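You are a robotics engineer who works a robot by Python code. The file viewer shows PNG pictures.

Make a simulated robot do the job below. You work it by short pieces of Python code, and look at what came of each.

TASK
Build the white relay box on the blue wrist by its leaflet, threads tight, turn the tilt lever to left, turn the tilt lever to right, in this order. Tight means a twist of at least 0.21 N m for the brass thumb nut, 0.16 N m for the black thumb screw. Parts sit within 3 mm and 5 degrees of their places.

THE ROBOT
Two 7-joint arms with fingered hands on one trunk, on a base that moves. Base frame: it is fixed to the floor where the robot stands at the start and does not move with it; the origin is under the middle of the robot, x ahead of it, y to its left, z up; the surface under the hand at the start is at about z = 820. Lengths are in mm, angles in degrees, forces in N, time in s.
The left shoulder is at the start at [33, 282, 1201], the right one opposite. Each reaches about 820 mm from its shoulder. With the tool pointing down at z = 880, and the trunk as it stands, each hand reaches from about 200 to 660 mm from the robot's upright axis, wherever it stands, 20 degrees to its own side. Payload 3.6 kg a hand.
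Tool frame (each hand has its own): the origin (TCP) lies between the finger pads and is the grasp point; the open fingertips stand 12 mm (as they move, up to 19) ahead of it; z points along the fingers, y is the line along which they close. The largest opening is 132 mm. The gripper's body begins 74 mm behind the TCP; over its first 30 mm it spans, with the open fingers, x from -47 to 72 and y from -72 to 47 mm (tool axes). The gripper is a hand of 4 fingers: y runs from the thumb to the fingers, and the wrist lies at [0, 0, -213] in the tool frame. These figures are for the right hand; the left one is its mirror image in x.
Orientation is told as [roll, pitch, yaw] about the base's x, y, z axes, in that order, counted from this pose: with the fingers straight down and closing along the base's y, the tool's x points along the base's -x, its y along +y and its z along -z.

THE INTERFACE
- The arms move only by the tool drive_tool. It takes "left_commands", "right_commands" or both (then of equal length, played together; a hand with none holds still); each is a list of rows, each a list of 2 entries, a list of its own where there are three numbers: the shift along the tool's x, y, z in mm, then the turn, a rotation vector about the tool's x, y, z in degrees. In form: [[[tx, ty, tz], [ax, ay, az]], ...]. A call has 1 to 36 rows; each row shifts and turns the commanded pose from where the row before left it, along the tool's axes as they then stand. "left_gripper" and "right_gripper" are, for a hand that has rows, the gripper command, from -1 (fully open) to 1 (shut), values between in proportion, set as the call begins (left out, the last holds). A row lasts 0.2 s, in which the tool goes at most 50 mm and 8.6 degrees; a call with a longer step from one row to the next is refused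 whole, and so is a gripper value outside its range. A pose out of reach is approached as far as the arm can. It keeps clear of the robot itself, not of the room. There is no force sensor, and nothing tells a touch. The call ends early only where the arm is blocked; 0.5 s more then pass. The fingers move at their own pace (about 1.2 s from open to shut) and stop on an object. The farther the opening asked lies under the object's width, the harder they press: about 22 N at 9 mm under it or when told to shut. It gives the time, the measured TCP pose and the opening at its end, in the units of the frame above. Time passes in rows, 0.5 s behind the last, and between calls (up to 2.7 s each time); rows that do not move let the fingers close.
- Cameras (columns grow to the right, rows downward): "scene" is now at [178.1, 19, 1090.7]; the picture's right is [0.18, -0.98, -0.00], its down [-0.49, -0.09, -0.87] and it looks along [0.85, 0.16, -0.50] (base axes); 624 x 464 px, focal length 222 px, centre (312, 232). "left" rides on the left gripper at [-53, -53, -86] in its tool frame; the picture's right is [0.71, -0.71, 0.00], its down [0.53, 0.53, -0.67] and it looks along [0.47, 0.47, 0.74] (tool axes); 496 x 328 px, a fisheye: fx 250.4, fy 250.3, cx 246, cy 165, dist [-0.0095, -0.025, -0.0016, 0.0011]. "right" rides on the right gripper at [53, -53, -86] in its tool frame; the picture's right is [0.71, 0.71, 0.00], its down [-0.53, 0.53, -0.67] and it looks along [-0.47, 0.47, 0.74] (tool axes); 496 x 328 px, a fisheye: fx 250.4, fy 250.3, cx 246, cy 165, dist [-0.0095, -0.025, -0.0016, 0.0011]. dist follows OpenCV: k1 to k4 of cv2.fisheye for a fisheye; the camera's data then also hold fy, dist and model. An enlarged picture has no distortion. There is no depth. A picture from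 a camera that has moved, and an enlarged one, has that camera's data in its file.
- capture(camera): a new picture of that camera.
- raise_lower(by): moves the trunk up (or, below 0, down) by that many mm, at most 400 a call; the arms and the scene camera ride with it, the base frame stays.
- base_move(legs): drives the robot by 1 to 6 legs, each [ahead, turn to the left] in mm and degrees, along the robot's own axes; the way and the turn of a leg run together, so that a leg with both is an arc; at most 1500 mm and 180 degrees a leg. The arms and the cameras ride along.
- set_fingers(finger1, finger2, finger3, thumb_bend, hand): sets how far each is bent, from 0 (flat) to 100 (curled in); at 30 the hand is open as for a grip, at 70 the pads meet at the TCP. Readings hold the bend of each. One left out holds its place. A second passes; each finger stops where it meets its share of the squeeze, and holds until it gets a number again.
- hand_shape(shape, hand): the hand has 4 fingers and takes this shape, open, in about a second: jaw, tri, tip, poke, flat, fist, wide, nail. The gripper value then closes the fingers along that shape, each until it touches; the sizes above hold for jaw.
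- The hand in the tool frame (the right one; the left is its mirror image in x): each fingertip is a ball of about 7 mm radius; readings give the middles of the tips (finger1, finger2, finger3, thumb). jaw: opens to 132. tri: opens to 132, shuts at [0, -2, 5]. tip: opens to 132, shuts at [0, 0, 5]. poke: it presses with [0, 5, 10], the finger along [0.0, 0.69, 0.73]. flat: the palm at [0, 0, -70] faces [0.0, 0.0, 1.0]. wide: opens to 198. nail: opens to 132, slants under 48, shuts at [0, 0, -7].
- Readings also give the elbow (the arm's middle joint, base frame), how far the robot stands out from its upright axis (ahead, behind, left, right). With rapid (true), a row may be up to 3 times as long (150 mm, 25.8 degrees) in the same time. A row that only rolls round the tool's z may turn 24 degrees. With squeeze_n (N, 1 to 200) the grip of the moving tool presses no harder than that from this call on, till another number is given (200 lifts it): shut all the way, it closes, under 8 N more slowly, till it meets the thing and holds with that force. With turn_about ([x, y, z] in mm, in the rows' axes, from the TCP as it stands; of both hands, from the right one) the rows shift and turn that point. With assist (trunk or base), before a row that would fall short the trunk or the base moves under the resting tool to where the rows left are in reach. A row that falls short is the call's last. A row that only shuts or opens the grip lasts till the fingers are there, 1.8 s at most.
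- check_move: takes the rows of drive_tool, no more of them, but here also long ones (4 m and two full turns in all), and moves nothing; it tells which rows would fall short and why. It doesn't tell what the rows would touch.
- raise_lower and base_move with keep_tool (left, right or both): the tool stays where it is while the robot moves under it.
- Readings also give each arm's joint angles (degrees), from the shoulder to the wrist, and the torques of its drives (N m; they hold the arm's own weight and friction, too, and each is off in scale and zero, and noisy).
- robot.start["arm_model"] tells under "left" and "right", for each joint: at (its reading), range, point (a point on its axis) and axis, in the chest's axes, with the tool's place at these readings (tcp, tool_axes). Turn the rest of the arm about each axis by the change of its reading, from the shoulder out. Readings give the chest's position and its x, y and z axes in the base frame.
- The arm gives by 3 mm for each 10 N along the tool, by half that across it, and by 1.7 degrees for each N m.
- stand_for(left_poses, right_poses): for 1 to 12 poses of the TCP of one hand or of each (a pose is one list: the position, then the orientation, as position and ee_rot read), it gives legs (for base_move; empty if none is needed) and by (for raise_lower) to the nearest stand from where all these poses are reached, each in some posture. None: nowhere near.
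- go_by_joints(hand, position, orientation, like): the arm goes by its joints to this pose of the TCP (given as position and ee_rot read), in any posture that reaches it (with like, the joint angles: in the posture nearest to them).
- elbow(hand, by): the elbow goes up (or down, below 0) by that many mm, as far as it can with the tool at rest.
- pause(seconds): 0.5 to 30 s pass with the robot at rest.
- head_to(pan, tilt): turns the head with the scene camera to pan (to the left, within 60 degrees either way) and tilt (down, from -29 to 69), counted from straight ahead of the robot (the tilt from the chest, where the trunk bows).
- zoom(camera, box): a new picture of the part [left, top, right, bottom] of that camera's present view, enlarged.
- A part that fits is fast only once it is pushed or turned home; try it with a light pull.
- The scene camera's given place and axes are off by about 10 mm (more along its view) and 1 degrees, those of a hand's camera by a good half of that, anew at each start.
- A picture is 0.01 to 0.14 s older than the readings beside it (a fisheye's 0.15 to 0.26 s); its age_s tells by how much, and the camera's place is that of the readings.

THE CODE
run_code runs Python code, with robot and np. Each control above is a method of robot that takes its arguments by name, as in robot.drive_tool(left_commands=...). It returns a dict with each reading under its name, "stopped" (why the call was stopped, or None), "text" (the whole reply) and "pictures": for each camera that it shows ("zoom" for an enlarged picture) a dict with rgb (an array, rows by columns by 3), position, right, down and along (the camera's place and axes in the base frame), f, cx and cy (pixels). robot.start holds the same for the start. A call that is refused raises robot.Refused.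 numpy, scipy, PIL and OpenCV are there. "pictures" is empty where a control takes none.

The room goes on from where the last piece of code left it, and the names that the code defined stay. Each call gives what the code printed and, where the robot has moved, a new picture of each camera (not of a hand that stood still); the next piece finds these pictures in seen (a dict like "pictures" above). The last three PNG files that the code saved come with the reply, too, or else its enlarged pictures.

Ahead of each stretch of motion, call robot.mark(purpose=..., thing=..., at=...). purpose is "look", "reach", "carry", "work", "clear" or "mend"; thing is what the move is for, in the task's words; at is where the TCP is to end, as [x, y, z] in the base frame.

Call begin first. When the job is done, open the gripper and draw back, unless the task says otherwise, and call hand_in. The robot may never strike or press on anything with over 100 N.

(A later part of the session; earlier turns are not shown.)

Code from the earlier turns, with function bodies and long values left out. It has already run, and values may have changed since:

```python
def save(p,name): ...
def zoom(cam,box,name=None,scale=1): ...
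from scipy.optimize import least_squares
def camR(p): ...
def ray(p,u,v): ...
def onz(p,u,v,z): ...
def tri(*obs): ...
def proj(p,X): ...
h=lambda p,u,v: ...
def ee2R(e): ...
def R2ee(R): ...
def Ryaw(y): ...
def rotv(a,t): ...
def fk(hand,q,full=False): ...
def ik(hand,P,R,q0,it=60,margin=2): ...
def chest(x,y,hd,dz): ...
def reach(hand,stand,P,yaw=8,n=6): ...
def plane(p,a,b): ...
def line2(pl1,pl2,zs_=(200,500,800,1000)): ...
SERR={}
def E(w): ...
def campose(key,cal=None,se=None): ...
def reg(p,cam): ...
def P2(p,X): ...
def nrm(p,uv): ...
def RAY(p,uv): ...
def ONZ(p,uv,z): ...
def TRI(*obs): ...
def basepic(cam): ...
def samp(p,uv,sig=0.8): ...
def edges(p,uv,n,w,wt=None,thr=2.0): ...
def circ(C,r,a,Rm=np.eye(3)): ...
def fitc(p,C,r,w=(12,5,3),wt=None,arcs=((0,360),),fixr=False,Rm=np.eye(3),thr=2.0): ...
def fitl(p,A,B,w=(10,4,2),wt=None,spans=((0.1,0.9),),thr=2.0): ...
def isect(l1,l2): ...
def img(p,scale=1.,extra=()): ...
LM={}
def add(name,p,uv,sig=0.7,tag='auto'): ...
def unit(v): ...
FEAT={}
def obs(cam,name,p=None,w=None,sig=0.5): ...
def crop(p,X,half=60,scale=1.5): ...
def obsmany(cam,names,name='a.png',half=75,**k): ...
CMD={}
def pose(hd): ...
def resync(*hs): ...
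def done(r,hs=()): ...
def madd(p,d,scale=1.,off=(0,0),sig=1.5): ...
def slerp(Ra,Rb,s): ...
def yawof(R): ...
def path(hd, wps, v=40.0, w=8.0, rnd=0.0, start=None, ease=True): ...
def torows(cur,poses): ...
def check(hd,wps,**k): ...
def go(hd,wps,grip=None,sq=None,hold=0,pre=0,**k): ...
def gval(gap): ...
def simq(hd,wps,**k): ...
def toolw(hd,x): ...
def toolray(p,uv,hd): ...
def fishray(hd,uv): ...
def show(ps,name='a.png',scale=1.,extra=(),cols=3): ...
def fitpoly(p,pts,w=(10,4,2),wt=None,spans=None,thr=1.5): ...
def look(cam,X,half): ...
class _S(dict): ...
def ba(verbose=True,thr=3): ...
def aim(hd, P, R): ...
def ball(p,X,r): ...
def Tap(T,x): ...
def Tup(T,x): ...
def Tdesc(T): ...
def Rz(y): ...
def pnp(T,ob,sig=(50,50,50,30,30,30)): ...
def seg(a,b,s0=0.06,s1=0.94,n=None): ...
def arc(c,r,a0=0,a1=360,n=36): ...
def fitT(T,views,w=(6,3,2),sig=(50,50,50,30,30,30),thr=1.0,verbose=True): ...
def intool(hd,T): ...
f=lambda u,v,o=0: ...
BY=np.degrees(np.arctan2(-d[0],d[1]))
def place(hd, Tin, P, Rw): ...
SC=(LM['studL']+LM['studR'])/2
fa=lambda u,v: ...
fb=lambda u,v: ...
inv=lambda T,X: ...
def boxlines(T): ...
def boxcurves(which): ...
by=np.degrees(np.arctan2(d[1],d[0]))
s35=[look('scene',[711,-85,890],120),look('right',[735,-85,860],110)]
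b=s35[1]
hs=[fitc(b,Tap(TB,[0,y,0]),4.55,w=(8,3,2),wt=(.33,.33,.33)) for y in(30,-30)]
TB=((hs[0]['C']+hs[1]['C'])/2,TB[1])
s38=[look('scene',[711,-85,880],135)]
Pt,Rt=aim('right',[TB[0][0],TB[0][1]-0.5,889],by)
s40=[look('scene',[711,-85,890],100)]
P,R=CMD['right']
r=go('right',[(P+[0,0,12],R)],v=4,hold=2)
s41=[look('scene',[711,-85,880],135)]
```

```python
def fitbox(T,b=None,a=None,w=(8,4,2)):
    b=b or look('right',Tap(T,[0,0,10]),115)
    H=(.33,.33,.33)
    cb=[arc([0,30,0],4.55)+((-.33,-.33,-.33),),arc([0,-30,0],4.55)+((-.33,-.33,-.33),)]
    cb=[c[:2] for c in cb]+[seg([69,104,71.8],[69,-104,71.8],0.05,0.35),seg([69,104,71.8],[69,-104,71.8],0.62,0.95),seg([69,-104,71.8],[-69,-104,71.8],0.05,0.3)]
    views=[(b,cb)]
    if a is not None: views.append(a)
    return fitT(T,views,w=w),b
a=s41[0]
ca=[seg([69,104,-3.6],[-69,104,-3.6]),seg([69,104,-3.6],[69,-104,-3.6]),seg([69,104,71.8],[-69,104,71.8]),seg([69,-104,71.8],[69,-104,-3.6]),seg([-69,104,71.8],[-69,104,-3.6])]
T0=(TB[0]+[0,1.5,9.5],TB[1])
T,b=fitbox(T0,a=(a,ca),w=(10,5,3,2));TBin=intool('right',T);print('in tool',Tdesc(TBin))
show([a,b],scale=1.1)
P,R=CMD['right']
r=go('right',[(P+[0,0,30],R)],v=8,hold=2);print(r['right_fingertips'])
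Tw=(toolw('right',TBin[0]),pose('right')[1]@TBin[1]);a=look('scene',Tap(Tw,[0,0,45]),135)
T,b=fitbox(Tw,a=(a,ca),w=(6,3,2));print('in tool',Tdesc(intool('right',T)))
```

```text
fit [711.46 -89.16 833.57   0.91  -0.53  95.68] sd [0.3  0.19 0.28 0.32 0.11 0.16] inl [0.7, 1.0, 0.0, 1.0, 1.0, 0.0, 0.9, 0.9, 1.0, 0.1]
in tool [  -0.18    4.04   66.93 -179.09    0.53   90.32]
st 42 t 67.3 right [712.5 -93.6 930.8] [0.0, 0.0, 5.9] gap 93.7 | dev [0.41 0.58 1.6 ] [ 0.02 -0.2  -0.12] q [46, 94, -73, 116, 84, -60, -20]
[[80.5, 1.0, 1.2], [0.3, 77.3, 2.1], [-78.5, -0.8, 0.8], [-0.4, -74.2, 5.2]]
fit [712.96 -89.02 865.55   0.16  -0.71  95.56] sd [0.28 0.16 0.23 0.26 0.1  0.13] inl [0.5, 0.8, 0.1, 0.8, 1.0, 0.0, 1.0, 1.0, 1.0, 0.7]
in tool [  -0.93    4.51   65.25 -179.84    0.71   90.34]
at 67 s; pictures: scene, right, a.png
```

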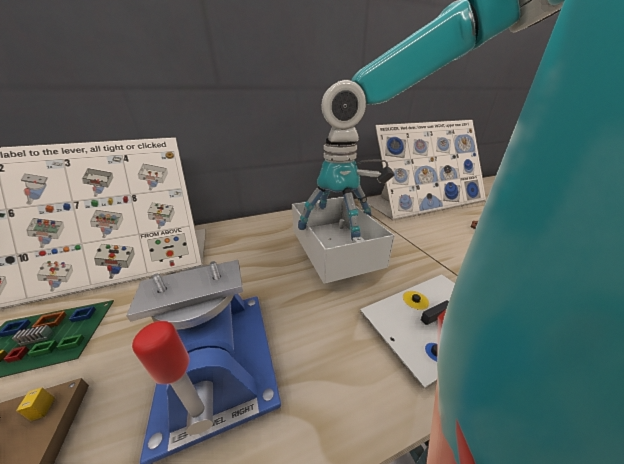

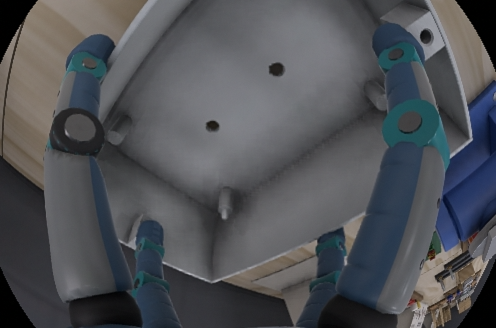

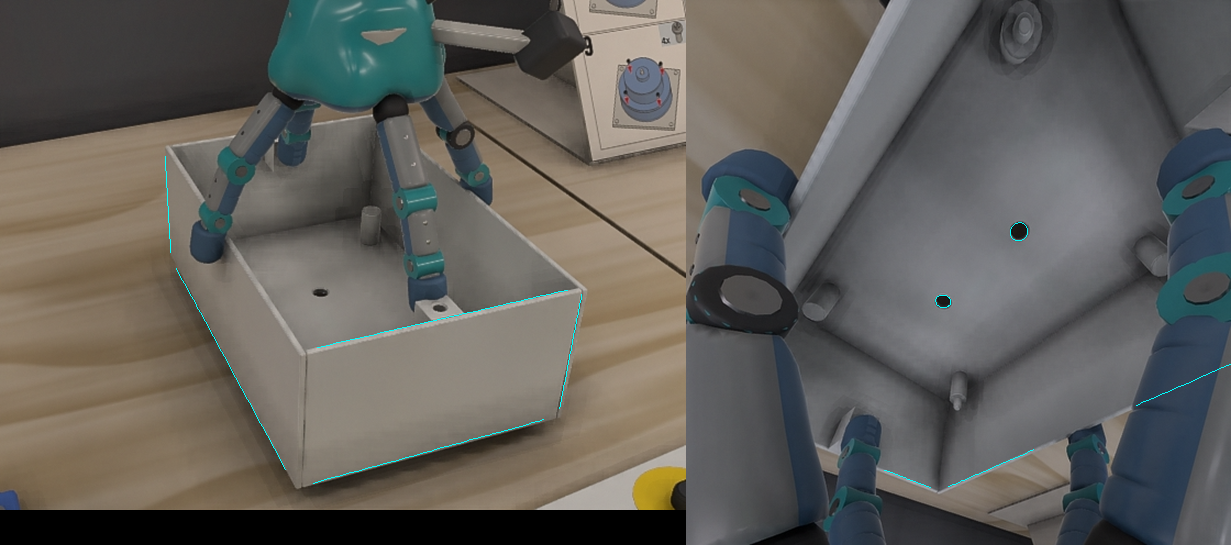

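```python
TBin=intool('right',T)
Pt,Rt=aim('right',*place('right',TBin,[SC[0],SC[1],999],BY));print(Pt,R2ee(Rt))
P,R=CMD['right']
wps=[([706,-85,1010],slerp(R,Rt,0.15)),([660,-10,1085],slerp(R,Rt,0.65)),(Pt+[12,-15,18],Rt),(Pt,Rt,8)]
check('right',wps,v=22,w=6,rnd=1.5);print(simq('right',wps))
```

```text
[ 537.02  155.54 1062.7 ] [ -0.91  -0.15 -82.77]
24 rows: every row is in reach
right fingertips at the last pose, as now bent (base frame): [[528.0, 235.0, 1063.0], [614.0, 165.0, 1061.0], [547.0, 77.0, 1063.0], [464.0, 146.0, 1060.0]]
(array([ 78.,  52., -69., 120.,  91., -90., 117.]), np.float64(0.2))
at 67 s; pictures: scene
```

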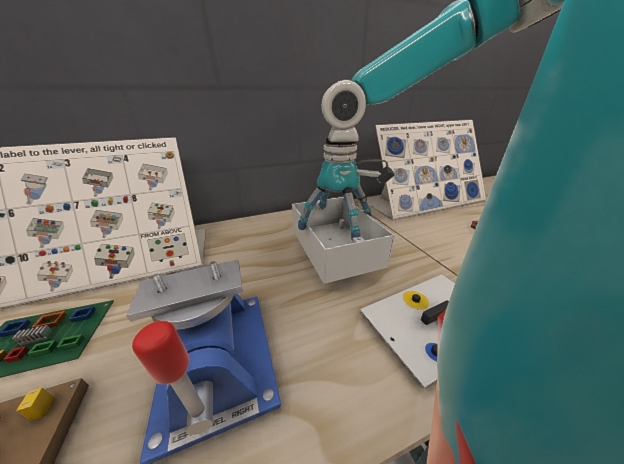

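```python
r=go('right',wps,v=22,w=6,rnd=1.5,hold=2);print(r['right_fingertips'])
Tw=(toolw('right',TBin[0]),pose('right')[1]@TBin[1]);print(Tdesc(Tw))
s43=[look('scene',Tap(Tw,[-60,0,20]),135),look('right',Tap(Tw,[0,0,10]),115)]
show(s43,scale=1.3,extra=boxlines(Tw))
```

```text
st 43 t 72.6 right [ 538.   156.2 1063.1] [-0.9, -0.2, -82.6] gap 93.6 | dev [0.98 0.66 0.4 ] [-0.05 -0.02  0.17] q [81, 54, -71, 120, 93, -88, 117]
[[80.5, 1.0, 1.2], [0.3, 77.3, 2.1], [-78.5, -0.8, 0.8], [-0.4, -74.2, 5.2]]
[541.6  155.51 997.79  -0.04   0.19   7.06]
at 73 s; pictures: scene, right, a.png
```

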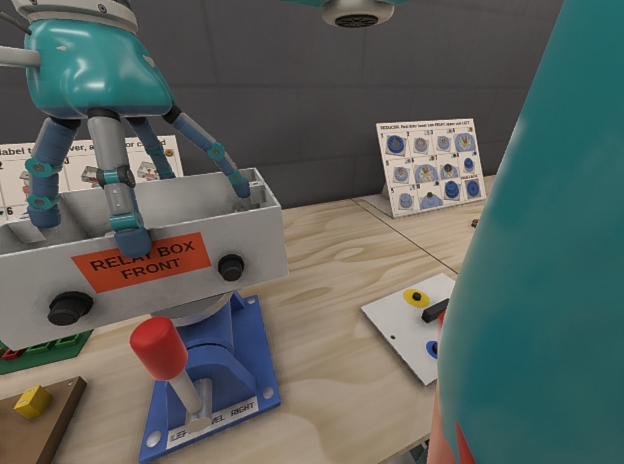

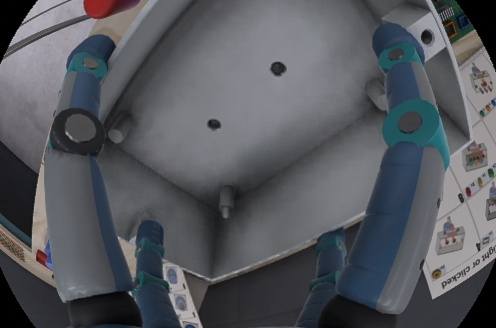

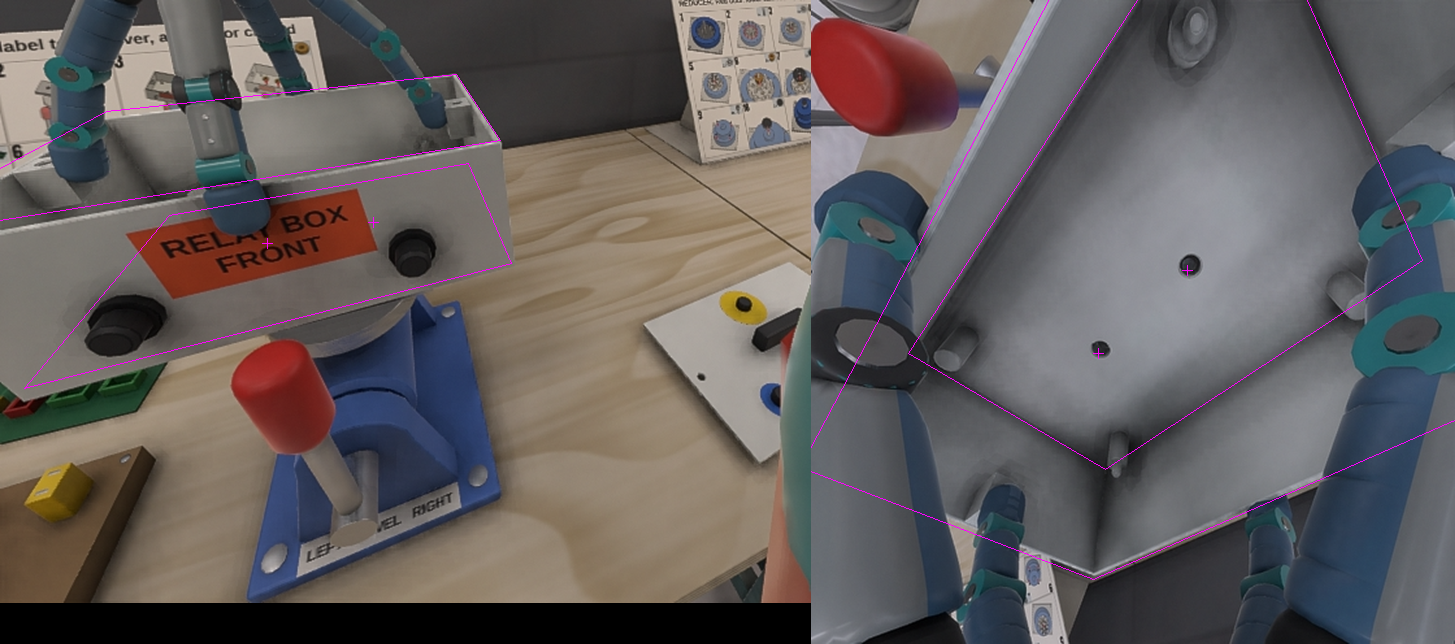

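```python
ims=obsmany('scene',['labNR','labFR','labNL','labFL','rivNL','rivNR','rivFR'],w=(8,4,2));ba()
a,b=s43
ca=[seg([-69,104,-3.6],[-69,-104,-3.6]),seg([-69,-104,71.8],[-69,-104,-3.6]),seg([-69,-104,71.8],[69,-104,71.8],0.1,0.9),seg([69,104,71.8],[69,-104,71.8],0.75,0.97),seg([-66,104,71.8],[-66,-104,71.8],0.58,0.9),seg([-66,104,71.8],[-66,-104,71.8],0.08,0.35)]
T,b=fitbox(Tw,b=b,a=(a,ca),w=(14,8,4,2));print('in tool',Tdesc(intool('right',T)))
hz=[look('right',Tap(T,[0,y,0]),10) for y in(30,-30)];ims=[]
for p,y,n in zip(hz,(30,-30),('studL','studR')):
    r=fitc(p,Tap(T,[0,y,0]),4.55,w=(10,4,2),wt=(.33,.33,.33));print(r['C'],r['r'],r['q'],r['C']-LM[n])
    uv=P2(p,r['C'])*3;ims.append(img(p,3,[LM[n],circ(LM[n],3,np.arange(0,6.4,.1))]).crop((int(uv[0]-250),int(uv[1]-250),int(uv[0]+250),int(uv[1]+250))))
show([a]+ims,scale=1.1)
```

```text
scene [ 1.32  2.14 -2.95 -0.04 -0.47  0.77] +- [0.79 1.83 1.21 0.06 0.06 0.07]
left [ 3.52  6.23  9.57 -0.86 -0.02  0.31] +- [2.39 2.6  3.06 0.36 0.29 0.29]
right [ 4.73 -0.42  5.15  0.29 -0.01  0.22] +- [0.82 1.5  1.62 0.08 0.07 0.06]
n 167 median mm 0.1 median sig 0.36 station rms [0.22 0.27 0.36 0.04 0.04 0.03]
outliers []
fit [539.64 156.49 996.5   -0.41  -0.5    9.17] sd [0.47 0.32 0.33 0.19 0.13 0.29] inl [0.2, 0.5, 0.1, 0.5, 0.7, 0.6, 1.0, 0.3, 0.7, 1.0, 0.7]
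in tool [  0.31   2.71  66.56 179.76   1.41  88.24]
[535.33 186.27 996.29] 3.8344287859630435 0.17 [-2.42  0.9  11.1 ]
[544.36 127.93 996.72] 4.4294128051849935 1.0 [-0.52  2.14 11.52]
at 73 s; pictures: a.png
```

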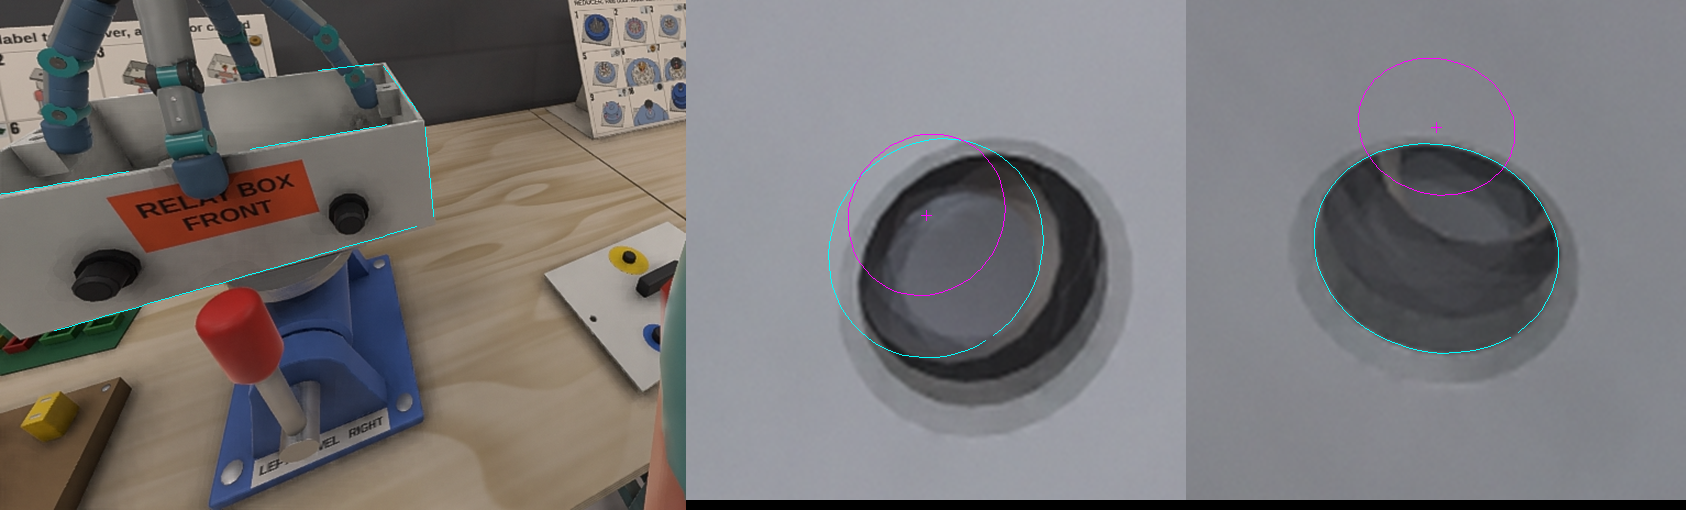

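```python
def zc(p,uv,half=80,scale=3,extra=(),gain=None,ov=False):
    a=np.asarray(p['rgb']).astype(float)
    if gain:
        u,v=int(uv[0]),int(uv[1]);c=a[max(v-half,0):v+half,max(u-half,0):u+half];lo,hi=np.percentile(c,[gain[0],gain[1]]);a=np.clip((a-lo)/(hi-lo)*255,0,255)
    q=dict(p);q['rgb']=a
    if not ov: q['ov']=[]
    x0,y0=int(uv[0])-half,int(uv[1])-half;im=img(q,scale,extra).crop((int(x0*scale),int(y0*scale),int((x0+2*half)*scale),int((y0+2*half)*scale)));im.info['o']=(x0,y0,scale);return im
def pk(im,u,v,ox=0,oy=0): x0,y0,s=im.info['o'];return np.array([x0+(u-ox)/s,y0+(v-oy)/s])
cr=[zc(p,P2(p,Tap(T,[0,y,0]))+[o,0],65,5,gain=(0.5,45)) for p,y,o in zip(hz,(30,-30),(12,0))]
show(cr)
```

```text
at 73 s; pictures: a.png
```

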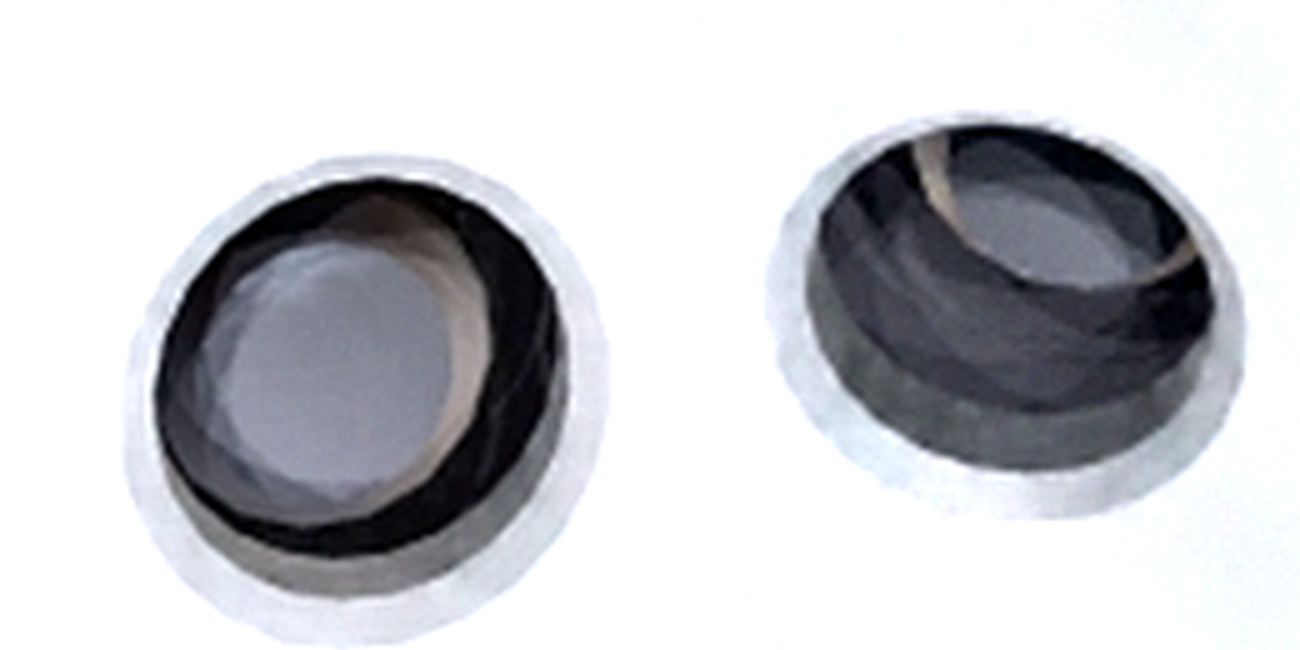

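```python
def fitpts(p,uvs,z,r):
    X=np.array([ONZ(p,uv,z) for uv in uvs]);s=least_squares(lambda c:np.linalg.norm(X[:,:2]-c,axis=1)-r,X[:,:2].mean(0));return np.r_[s.x,z],np.round(s.fun,2)
def fitpts0(p,uvs,z,r,c0):
    X=np.array([ONZ(p,uv,z) for uv in uvs]);s=least_squares(lambda c:np.linalg.norm(X[:,:2]-c,axis=1)-r,np.array(c0)[:2]);return np.r_[s.x,z],np.round(s.fun,2)
cL,e=fitpts0(hz[0],[pk(cr[0],*uv) for uv in[(452,350),(425,272),(360,238),(435,425),(385,485),(290,247)]],985.2,3,ONZ(hz[0],pk(cr[0],327,372),985.2));print(cL,e,LM['studL'])
cR,e=fitpts0(hz[1],[pk(cr[1],*uv,650) for uv in[(948,150),(958,210),(1000,260),(1080,287),(1150,276),(1192,235)]],985.2,3,ONZ(hz[1],pk(cr[1],1070,175,650),985.2));print(cR,e,LM['studR'])
add('studL',hz[0],P2(hz[0],cL),1.5);add('studR',hz[1],P2(hz[1],cR),1.5)
ba();print(SERR[hz[0]['key']],LM['studL'],LM['studR'])
huv=[]
for p,c,pts,o in((hz[0],cr[0],[(380,178),(568,350),(345,598),(156,400),(230,240),(510,230),(500,520),(200,520)],0),(hz[1],cr[1],[(990,125),(1214,310),(1040,470),(808,280),(870,165),(1150,190),(1160,420),(870,405)],650)):
    C,e=fitpts(p,[pk(c,*uv,o) for uv in pts],997,4.5);huv.append(P2(p,C));print(C,e)
zz=least_squares(lambda z:np.linalg.norm(ONZ(hz[0],huv[0],z[0])-ONZ(hz[1],huv[1],z[0]))-60,[997]).x[0];print('z from spacing',zz)
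fa=lambda u,v:np.array([u,v])/1.1
T=pnp(Tw,[(hz[0],[0,30,0],huv[0]),(hz[1],[0,-30,0],huv[1]),(a,[-69,-104,71.8],fa(424,120)),(a,[-69,-104,-3.6],fa(434,224)),(a,[69,-104,71.8],fa(386,63)),(a,[-69,104,-3.6],fa(18,338)),(b,[69,-104,71.8],np.array([1091-811,576])/1.3)])
print(Tdesc(T),'in tool',Tdesc(intool('right',T)));print(Tap(T,[[0,30,-3.6],[0,-30,-3.6]])-[LM['studL'],LM['studR']])
```

```text
[540.23 185.31 985.2 ] [-0.06  0.07  0.03 -0.06  0.08 -0.03] [537.75 185.37 985.19]
[547.39 125.58 985.2 ] [ 0.02 -0.01 -0.   -0.03  0.05 -0.01] [544.88 125.8  985.19]
scene [ 2.01  1.55 -2.08 -0.04 -0.44  0.81] +- [0.5  1.8  1.08 0.06 0.06 0.07]
left [ 3.21  5.57  8.92 -0.81 -0.05  0.34] +- [2.34 2.58 3.04 0.36 0.29 0.29]
right [ 3.31 -0.75  4.9   0.27 -0.02  0.26] +- [0.41 1.39 1.53 0.07 0.07 0.06]
n 169 median mm 0.11 median sig 0.33 station rms [0.24 0.6  0.36 0.04 0.04 0.03]
outliers []
[-0.15 -0.   -0.11  0.    0.01 -0.  ] [538.87 184.39 985.22] [545.95 124.81 985.22]
[535.67 186.22 997.  ] [-0.11 -0.07 -0.03 -0.08 -0.13 -0.12 -0.23 -0.2 ]
[542.85 127.25 997.  ] [-0.13 -0.08 -0.13 -0.11 -0.16 -0.22 -0.2  -0.23]
z from spacing 995.5096146639876
pnp res px [-0.5 -0.  -0.9  1.9 -3.9  3.4 -2.2  3.3 -1.6  2.9 -1.1  0.5  4.   0.3]
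[539.88 156.17 995.43  -0.68   0.36   6.83] in tool [ -0.03   2.92  67.63 179.53   0.54  90.56]
[[-2.59  1.52  6.25]
 [-2.52  1.54  6.97]]
at 73 s; pictures: none, as the robot has not moved
```

```python
TBin=intool('right',T);SC=(LM['studL']+LM['studR'])/2
Pt,Rt=aim('right',*place('right',TBin,[SC[0],SC[1],990.5],BY))
r=go('right',[(Pt,Rt)],v=3,hold=1)
Tw=(toolw('right',TBin[0]),pose('right')[1]@TBin[1]);print(Tdesc(Tw),Tap(Tw,[[0,30,-3.6],[0,-30,-3.6]])-[LM['studL'],LM['studR']])
hz=[look('right',Tap(Tw,[0,y,0]),10) for y in(30,-30)]
cr=[zc(p,P2(p,Tap(Tw,[0,y,0])),65,3,gain=(0.5,60),extra=[circ(LM[n],3,np.arange(0,6.4,.1)),circ(Tap(Tw,[0,y,0]),4.4,np.arange(0,6.4,.1))]) for p,y,n in zip(hz,(30,-30),('studL','studR'))]
show(cr)
```

```text
st 44 t 73.3 right [ 540.5  154.1 1059.1] [-0.6, 0.5, -82.9] gap 93.6 | dev [1.27 0.98 1.34] [-0.03  0.05 -0.07] q [80, 54, -71, 121, 92, -88, 117]
[542.63 154.93 991.44   0.02   0.06   6.54] [[0.33 0.34 2.63]
 [0.08 0.31 2.61]]
at 73 s; pictures: scene, right, a.png
```

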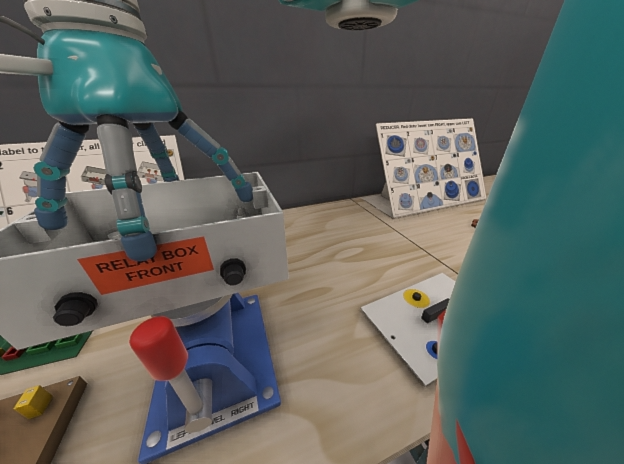

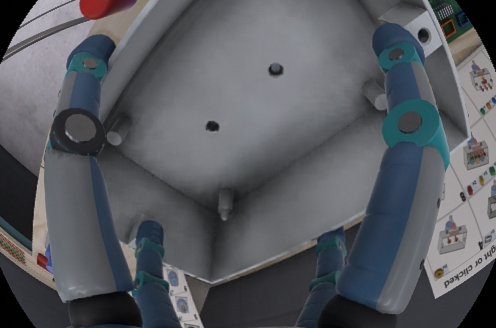

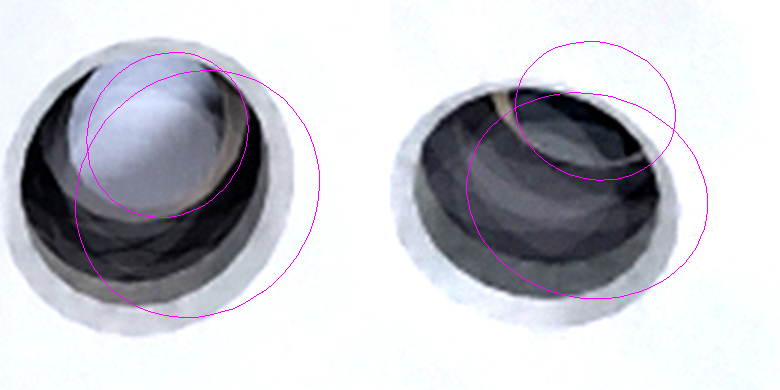

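```python
r=done(robot.pause(seconds=0.6),['right'])
Tw=(toolw('right',TBin[0]),pose('right')[1]@TBin[1])
hz=[look('right',Tap(Tw,[0,y,0]),10) for y in(30,-30)]
cr=[zc(p,P2(p,Tap(Tw,[0,y,0])),75,3,gain=(0.5,60),extra=[circ(LM[n],3,np.arange(0,6.4,.1)),circ(Tap(Tw,[0,y,0]),4.4,np.arange(0,6.4,.1))]) for p,y,n in zip(hz,(30,-30),('studL','studR'))]
show(cr)
```

```text
st 45 t 73.9 right [ 540.5  154.2 1059.3] [-0.6, 0.5, -82.9] gap 93.6 | dev [1.27 1.08 1.54] [-0.03  0.05 -0.07] q [80, 54, -71, 121, 92, -88, 117]
at 74 s; pictures: scene, a.png
```

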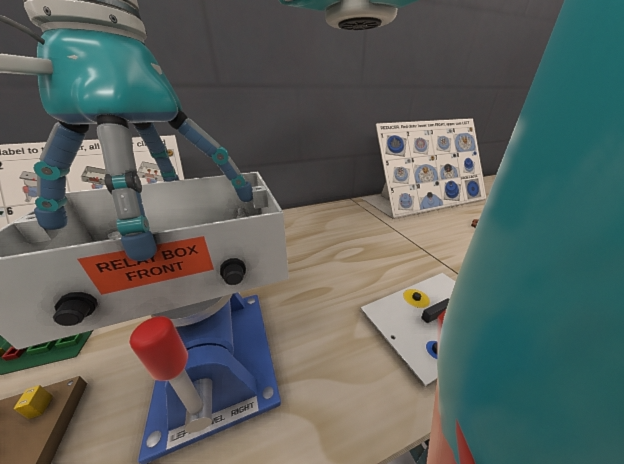

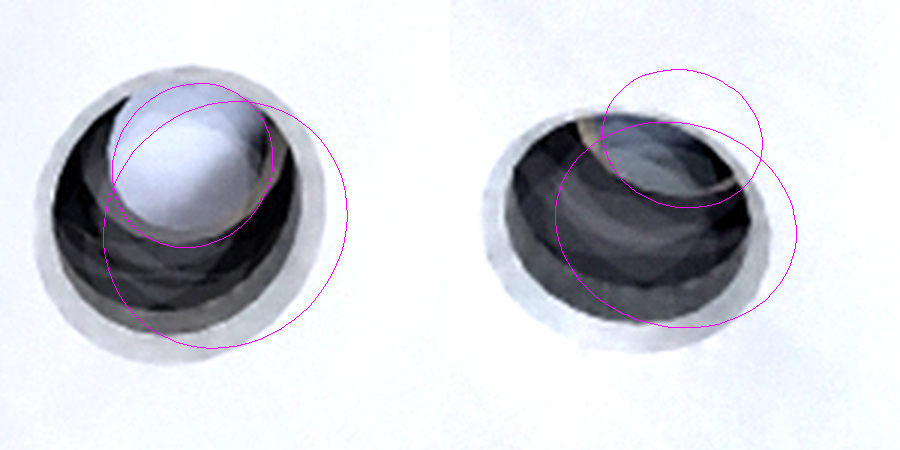

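```python
hL,e1=fitpts(hz[0],[pk(cr[0],*uv) for uv in[(53,225),(298,190),(165,333),(75,140),(250,295),(85,300),(275,125)]],991.4,4.4)
hR,e2=fitpts(hz[1],[pk(cr[1],*uv,450) for uv in[(505,200),(750,225),(640,323),(600,113),(540,130),(700,150),(720,290),(550,292)]],991.4,4.4)
sL,e3=fitpts0(hz[0],[pk(cr[0],*uv) for uv in[(108,160),(125,210),(180,232),(240,212),(265,160)]],985.2,3,LM['studL'])
sR,e4=fitpts0(hz[1],[pk(cr[1],*uv,450) for uv in[(595,125),(620,170),(680,193),(730,183)]],985.2,3,LM['studR'])
print(hL-sL,hR-sR,sL-LM['studL'],sR-LM['studR'],np.linalg.norm(hL-hR))
d=-(hL-sL+hR-sR)/2;d[2]=0
P,R=CMD['right']
r=go('right',[(P+d*1.15-[0,0,1],R,2),(P+d*1.15-[0,0,10],R,3)],hold=2);print(r['right_fingertips'],r['right_joint torques'])
Tw=(toolw('right',TBin[0]),pose('right')[1]@TBin[1])
show([look('right',Tap(Tw,[0,0,0]),45)])
```

```text
[-0.72 -0.82  6.2 ] [-0.64 -1.18  6.2 ] [-0.57  0.13 -0.02] [-0.6   0.21 -0.02] 60.29265115306249
st 46 t 75.4 right [ 540.1  154.6 1048.1] [-0.6, 0.5, -82.9] gap 93.6 | dev [0.09 0.32 0.34] [-0.03  0.05 -0.07] q [79, 54, -72, 121, 91, -87, 117]
[[80.5, 1.0, 1.2], [0.3, 77.3, 2.1], [-78.5, -0.8, 0.8], [-0.4, -74.2, 5.2]] [14.28, 3.78, 6.41, -0.58, 0.03, -0.07, -0.04]
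at 75 s; pictures: scene, right, a.png
```

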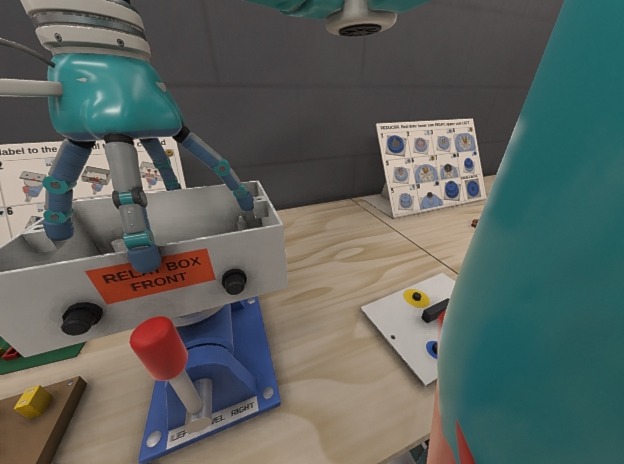

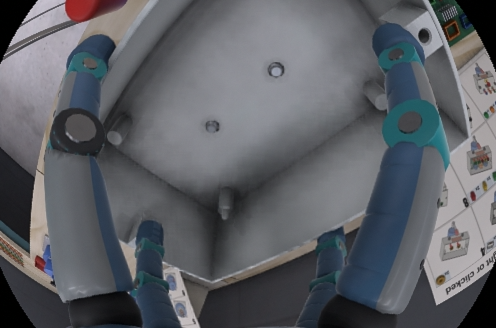

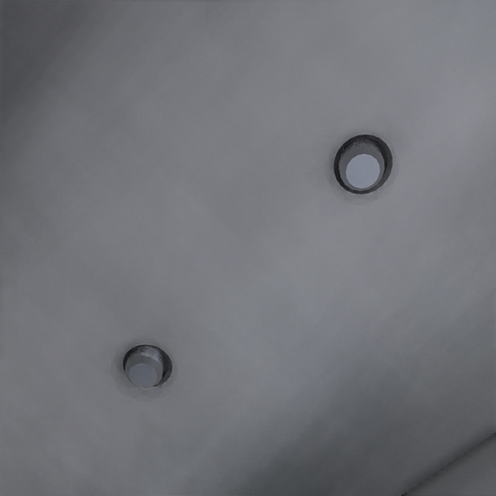

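```python
for n in('studL','studR'): FEAT[n]['wt']=None
ims=obsmany('right',['studL'],w=(8,3,2),half=50)
P,R=CMD['right']
r=go('right',[(P-[0,0,14.5],R,4)]);print(r['right_fingertips'],r['right_joint torques'])
robot.mark(purpose='clear',thing='white relay box',at=[540,150,1100])
r=done(robot.set_fingers(finger2=18,thumb_bend=18,hand='right'),['right']);print(r['right_fingertips'])
Tw=(np.r_[SC[:2],966.4],Rz(BY))
s48=[look('scene',Tap(Tw,[-60,0,20]),135),look('right',Tap(Tw,[0,0,10]),115)]
show(s48+ims,scale=1.1,extra=boxlines(Tw))
```

```text
fail studL right 0.29
st 47 t 76.7 right [ 541.3  154.8 1034.9] [-0.6, 0.5, -82.9] gap 93.6 | dev [1.29 0.52 1.64] [-0.03  0.05 -0.07] q [78, 53, -73, 121, 89, -86, 117]
[[80.5, 1.0, 1.2], [0.3, 77.3, 2.1], [-78.5, -0.8, 0.8], [-0.4, -74.2, 5.2]] [13.26, 3.42, 6.08, -0.49, -0.1, 0.01, -0.05]
st 48 t 78.0 right [ 541.   155.1 1034.5] [-0.6, 0.5, -82.9] gap 101.5 | dev [0.99 0.82 1.24] [-0.03  0.05 -0.07] q [78, 53, -73, 121, 89, -86, 117]
[[80.5, 1.0, 1.2], [0.4, 85.0, -1.7], [-78.5, -0.8, 0.8], [-0.3, -85.4, -1.2]]
at 78 s; pictures: scene, right, a.png
```

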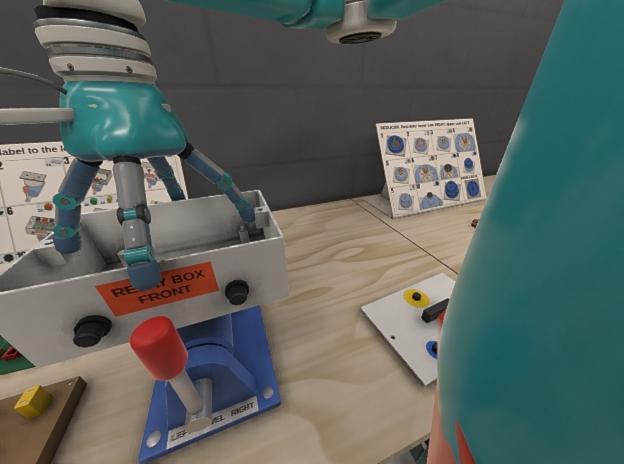

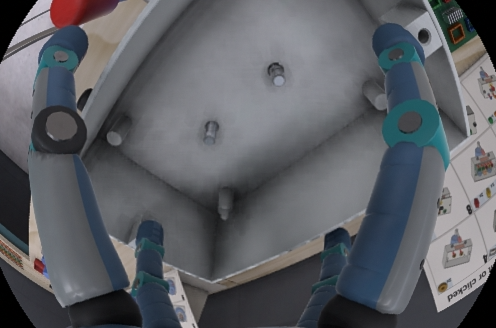

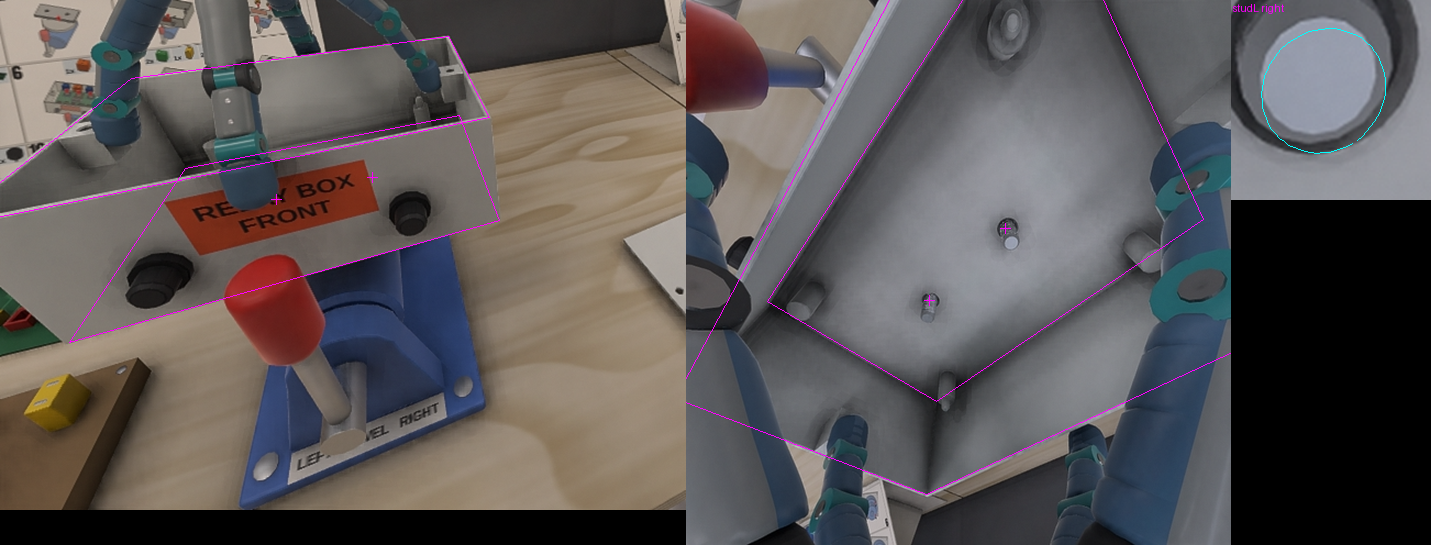

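```python
for n in('studL','studR'): FEAT[n]['wt']=(-.33,-.33,-.33)
ims=obsmany('right',['studL','studR'],w=(14,6,2),half=50)
TBX=(np.r_[SC[:2],966.4],Rz(BY))
s48b={n:look('right',Tap(TBX,x),12) for n,x in[('pinFR',[52,-72,26]),('postNR',[-52,-72,22]),('lugL',[0,94,72])]}
ba()
P,R=CMD['right']
r=go('right',[(P+[0,0,40],R,20),(P+[10,-10,85],R)],v=30,rnd=0.8)
robot.mark(purpose='reach',thing='brass thumb nut',at=[393,346,852])
done(robot.raise_lower(by=100))
done(robot.base_move(legs=[[0,-38]]))
r=done(robot.head_to(pan=40,tilt=45));resync();YAW={hd:yawof(CMD[hd][1]) for hd in CMD}
print(r['text'])
show(ims)
```

```text
scene [ 1.82  1.27 -1.99 -0.05 -0.44  0.82] +- [0.48 1.79 1.08 0.06 0.06 0.07]
left [ 3.03  5.63  8.83 -0.82 -0.07  0.32] +- [2.33 2.57 3.04 0.36 0.29 0.29]
right [ 3.23 -0.51  5.05  0.26 -0.01  0.26] +- [0.37 1.37 1.53 0.07 0.07 0.06]
n 171 median mm 0.11 median sig 0.34 station rms [0.23 0.63 0.31 0.04 0.03 0.03]
outliers []
st 49 t 79.3 right [ 551.   144.8 1119. ] [-0.6, 0.5, -82.9] gap 101.6 | dev [0.99 0.52 0.74] [-0.03  0.05 -0.07] q [84, 58, -66, 121, 100, -92, 114]
time_s: 86.0
left_position: [405.9, 473.0, 1320.9]
left_ee_rot: [0.0, 0.1, 3.1]
left_finger_gap: 131.7
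left_shape: jaw
left_bend: [30.0, 30.0, 30.0, 30.0]
left_fingertips: [[-72.4, 0.4, 4.2], [-0.2, 72.9, 5.3], [73.2, 0.0, 5.2], [0.2, -73.5, 5.9]]
left_joint angles: [33.7, 94.6, 2.2, 126.8, -62.4, 112.4, -38.6]
left_joint torques: [5.01, 11.29, 3.29, -2.1, -0.15, -0.07, 0.09]
left_elbow: [211.4, 651.8, 1414.5]
right_position: [531.1, -95.3, 1219.1]
right_ee_rot: [-0.5, 0.5, -120.9]
right_finger_gap: 101.6
right_shape: fingers
right_bend: [24.0, 18.0, 24.0, 7.0]
right_fingertips: [[80.5, 1.0, 1.2], [0.3, 85.0, -1.2], [-78.5, -0.8, 0.8], [-0.3, -85.4, -1.2]]
right_joint angles: [77.7, 55.4, -57.9, 120.2, 97.1, -98.3, 115.1]
right_joint torques: [12.37, 2.78, 4.83, -1.17, -0.01, -0.05, -0.09]
right_elbow: [473.5, -377.2, 1381.7]
trunk travel left (down, up): [-634.0, 42.0]
robot x, y, heading: [151.2, 59.6, 3.3]
stands out: [452.0, 255.0, 652.0, 521.0]
chest position: [152.8, 61.2, 1356.6]
chest axes: [[0.9985, 0.055, -0.0012], [-0.055, 0.9985, 0.0], [0.0011, 0.0001, 1.0]]
head pan, tilt: [40.1, 45.1]
at 86 s; pictures: scene, right, left, a.png
```

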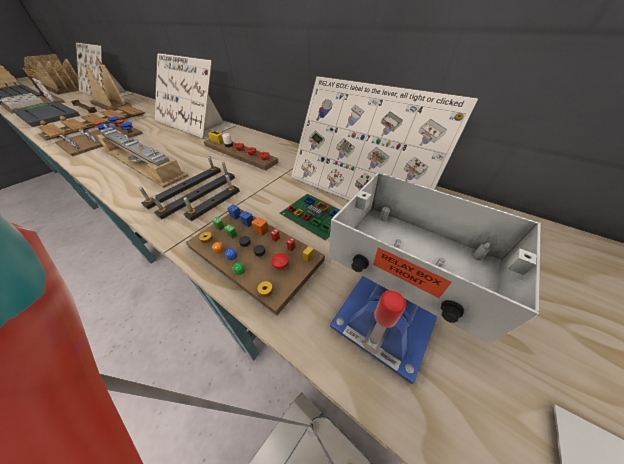

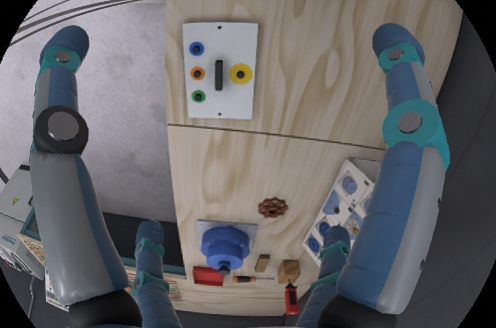

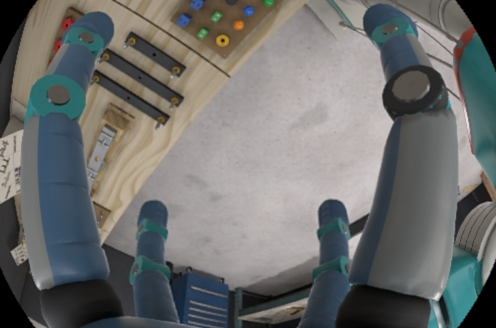

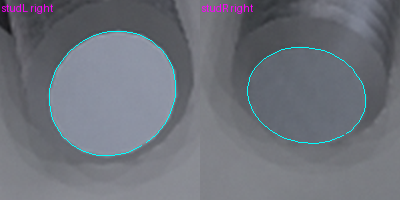

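```python
for n in('studL','studR'): FEAT[n]['wt']=None
FEAT['nut1']={'t':'c','r':15,'half':25,'q':0.4};FEAT['nut2']=FEAT['nut1']
LM['dG']=LM['dO']*2-LM['dB']
ims=obsmany('scene',['labNR','labFR','labNL','labFL','rivNL','rivNR'],w=(14,5,2))+obsmany('right',['dB','dO','dG','dY'],w=(14,5,2))
ba()
s52=[look('scene',[440,420,845],130),look('scene',SC,70),look('left',[420,540,845],80),look('right',[510,-205,832],130)]
show(ims,cols=9);show(s52[:2],'b.png',scale=1.4,extra=[LM[n] for n in('nut1','nut2','scr1','scr2','trayscr','trayc','studL','studR')]);show(s52[2:],'c.png',scale=1.4,extra=[LM[n] for n in('nut2','scr2','lidhL','lidhR')])
```

```text
scene [ 1.86  1.58 -2.13 -0.06 -0.43  0.84] +- [0.43 1.53 0.97 0.06 0.06 0.06]
left [ 3.11  5.64  8.98 -0.83 -0.06  0.34] +- [2.32 2.53 2.96 0.36 0.29 0.29]
right [ 3.17 -0.84  5.12  0.26  0.03  0.29] +- [0.34 1.17 1.32 0.06 0.06 0.05]
n 182 median mm 0.09 median sig 0.34 station rms [0.22 0.55 0.31 0.03 0.04 0.03]
outliers []
at 86 s; pictures: a.png, b.png, c.png
```

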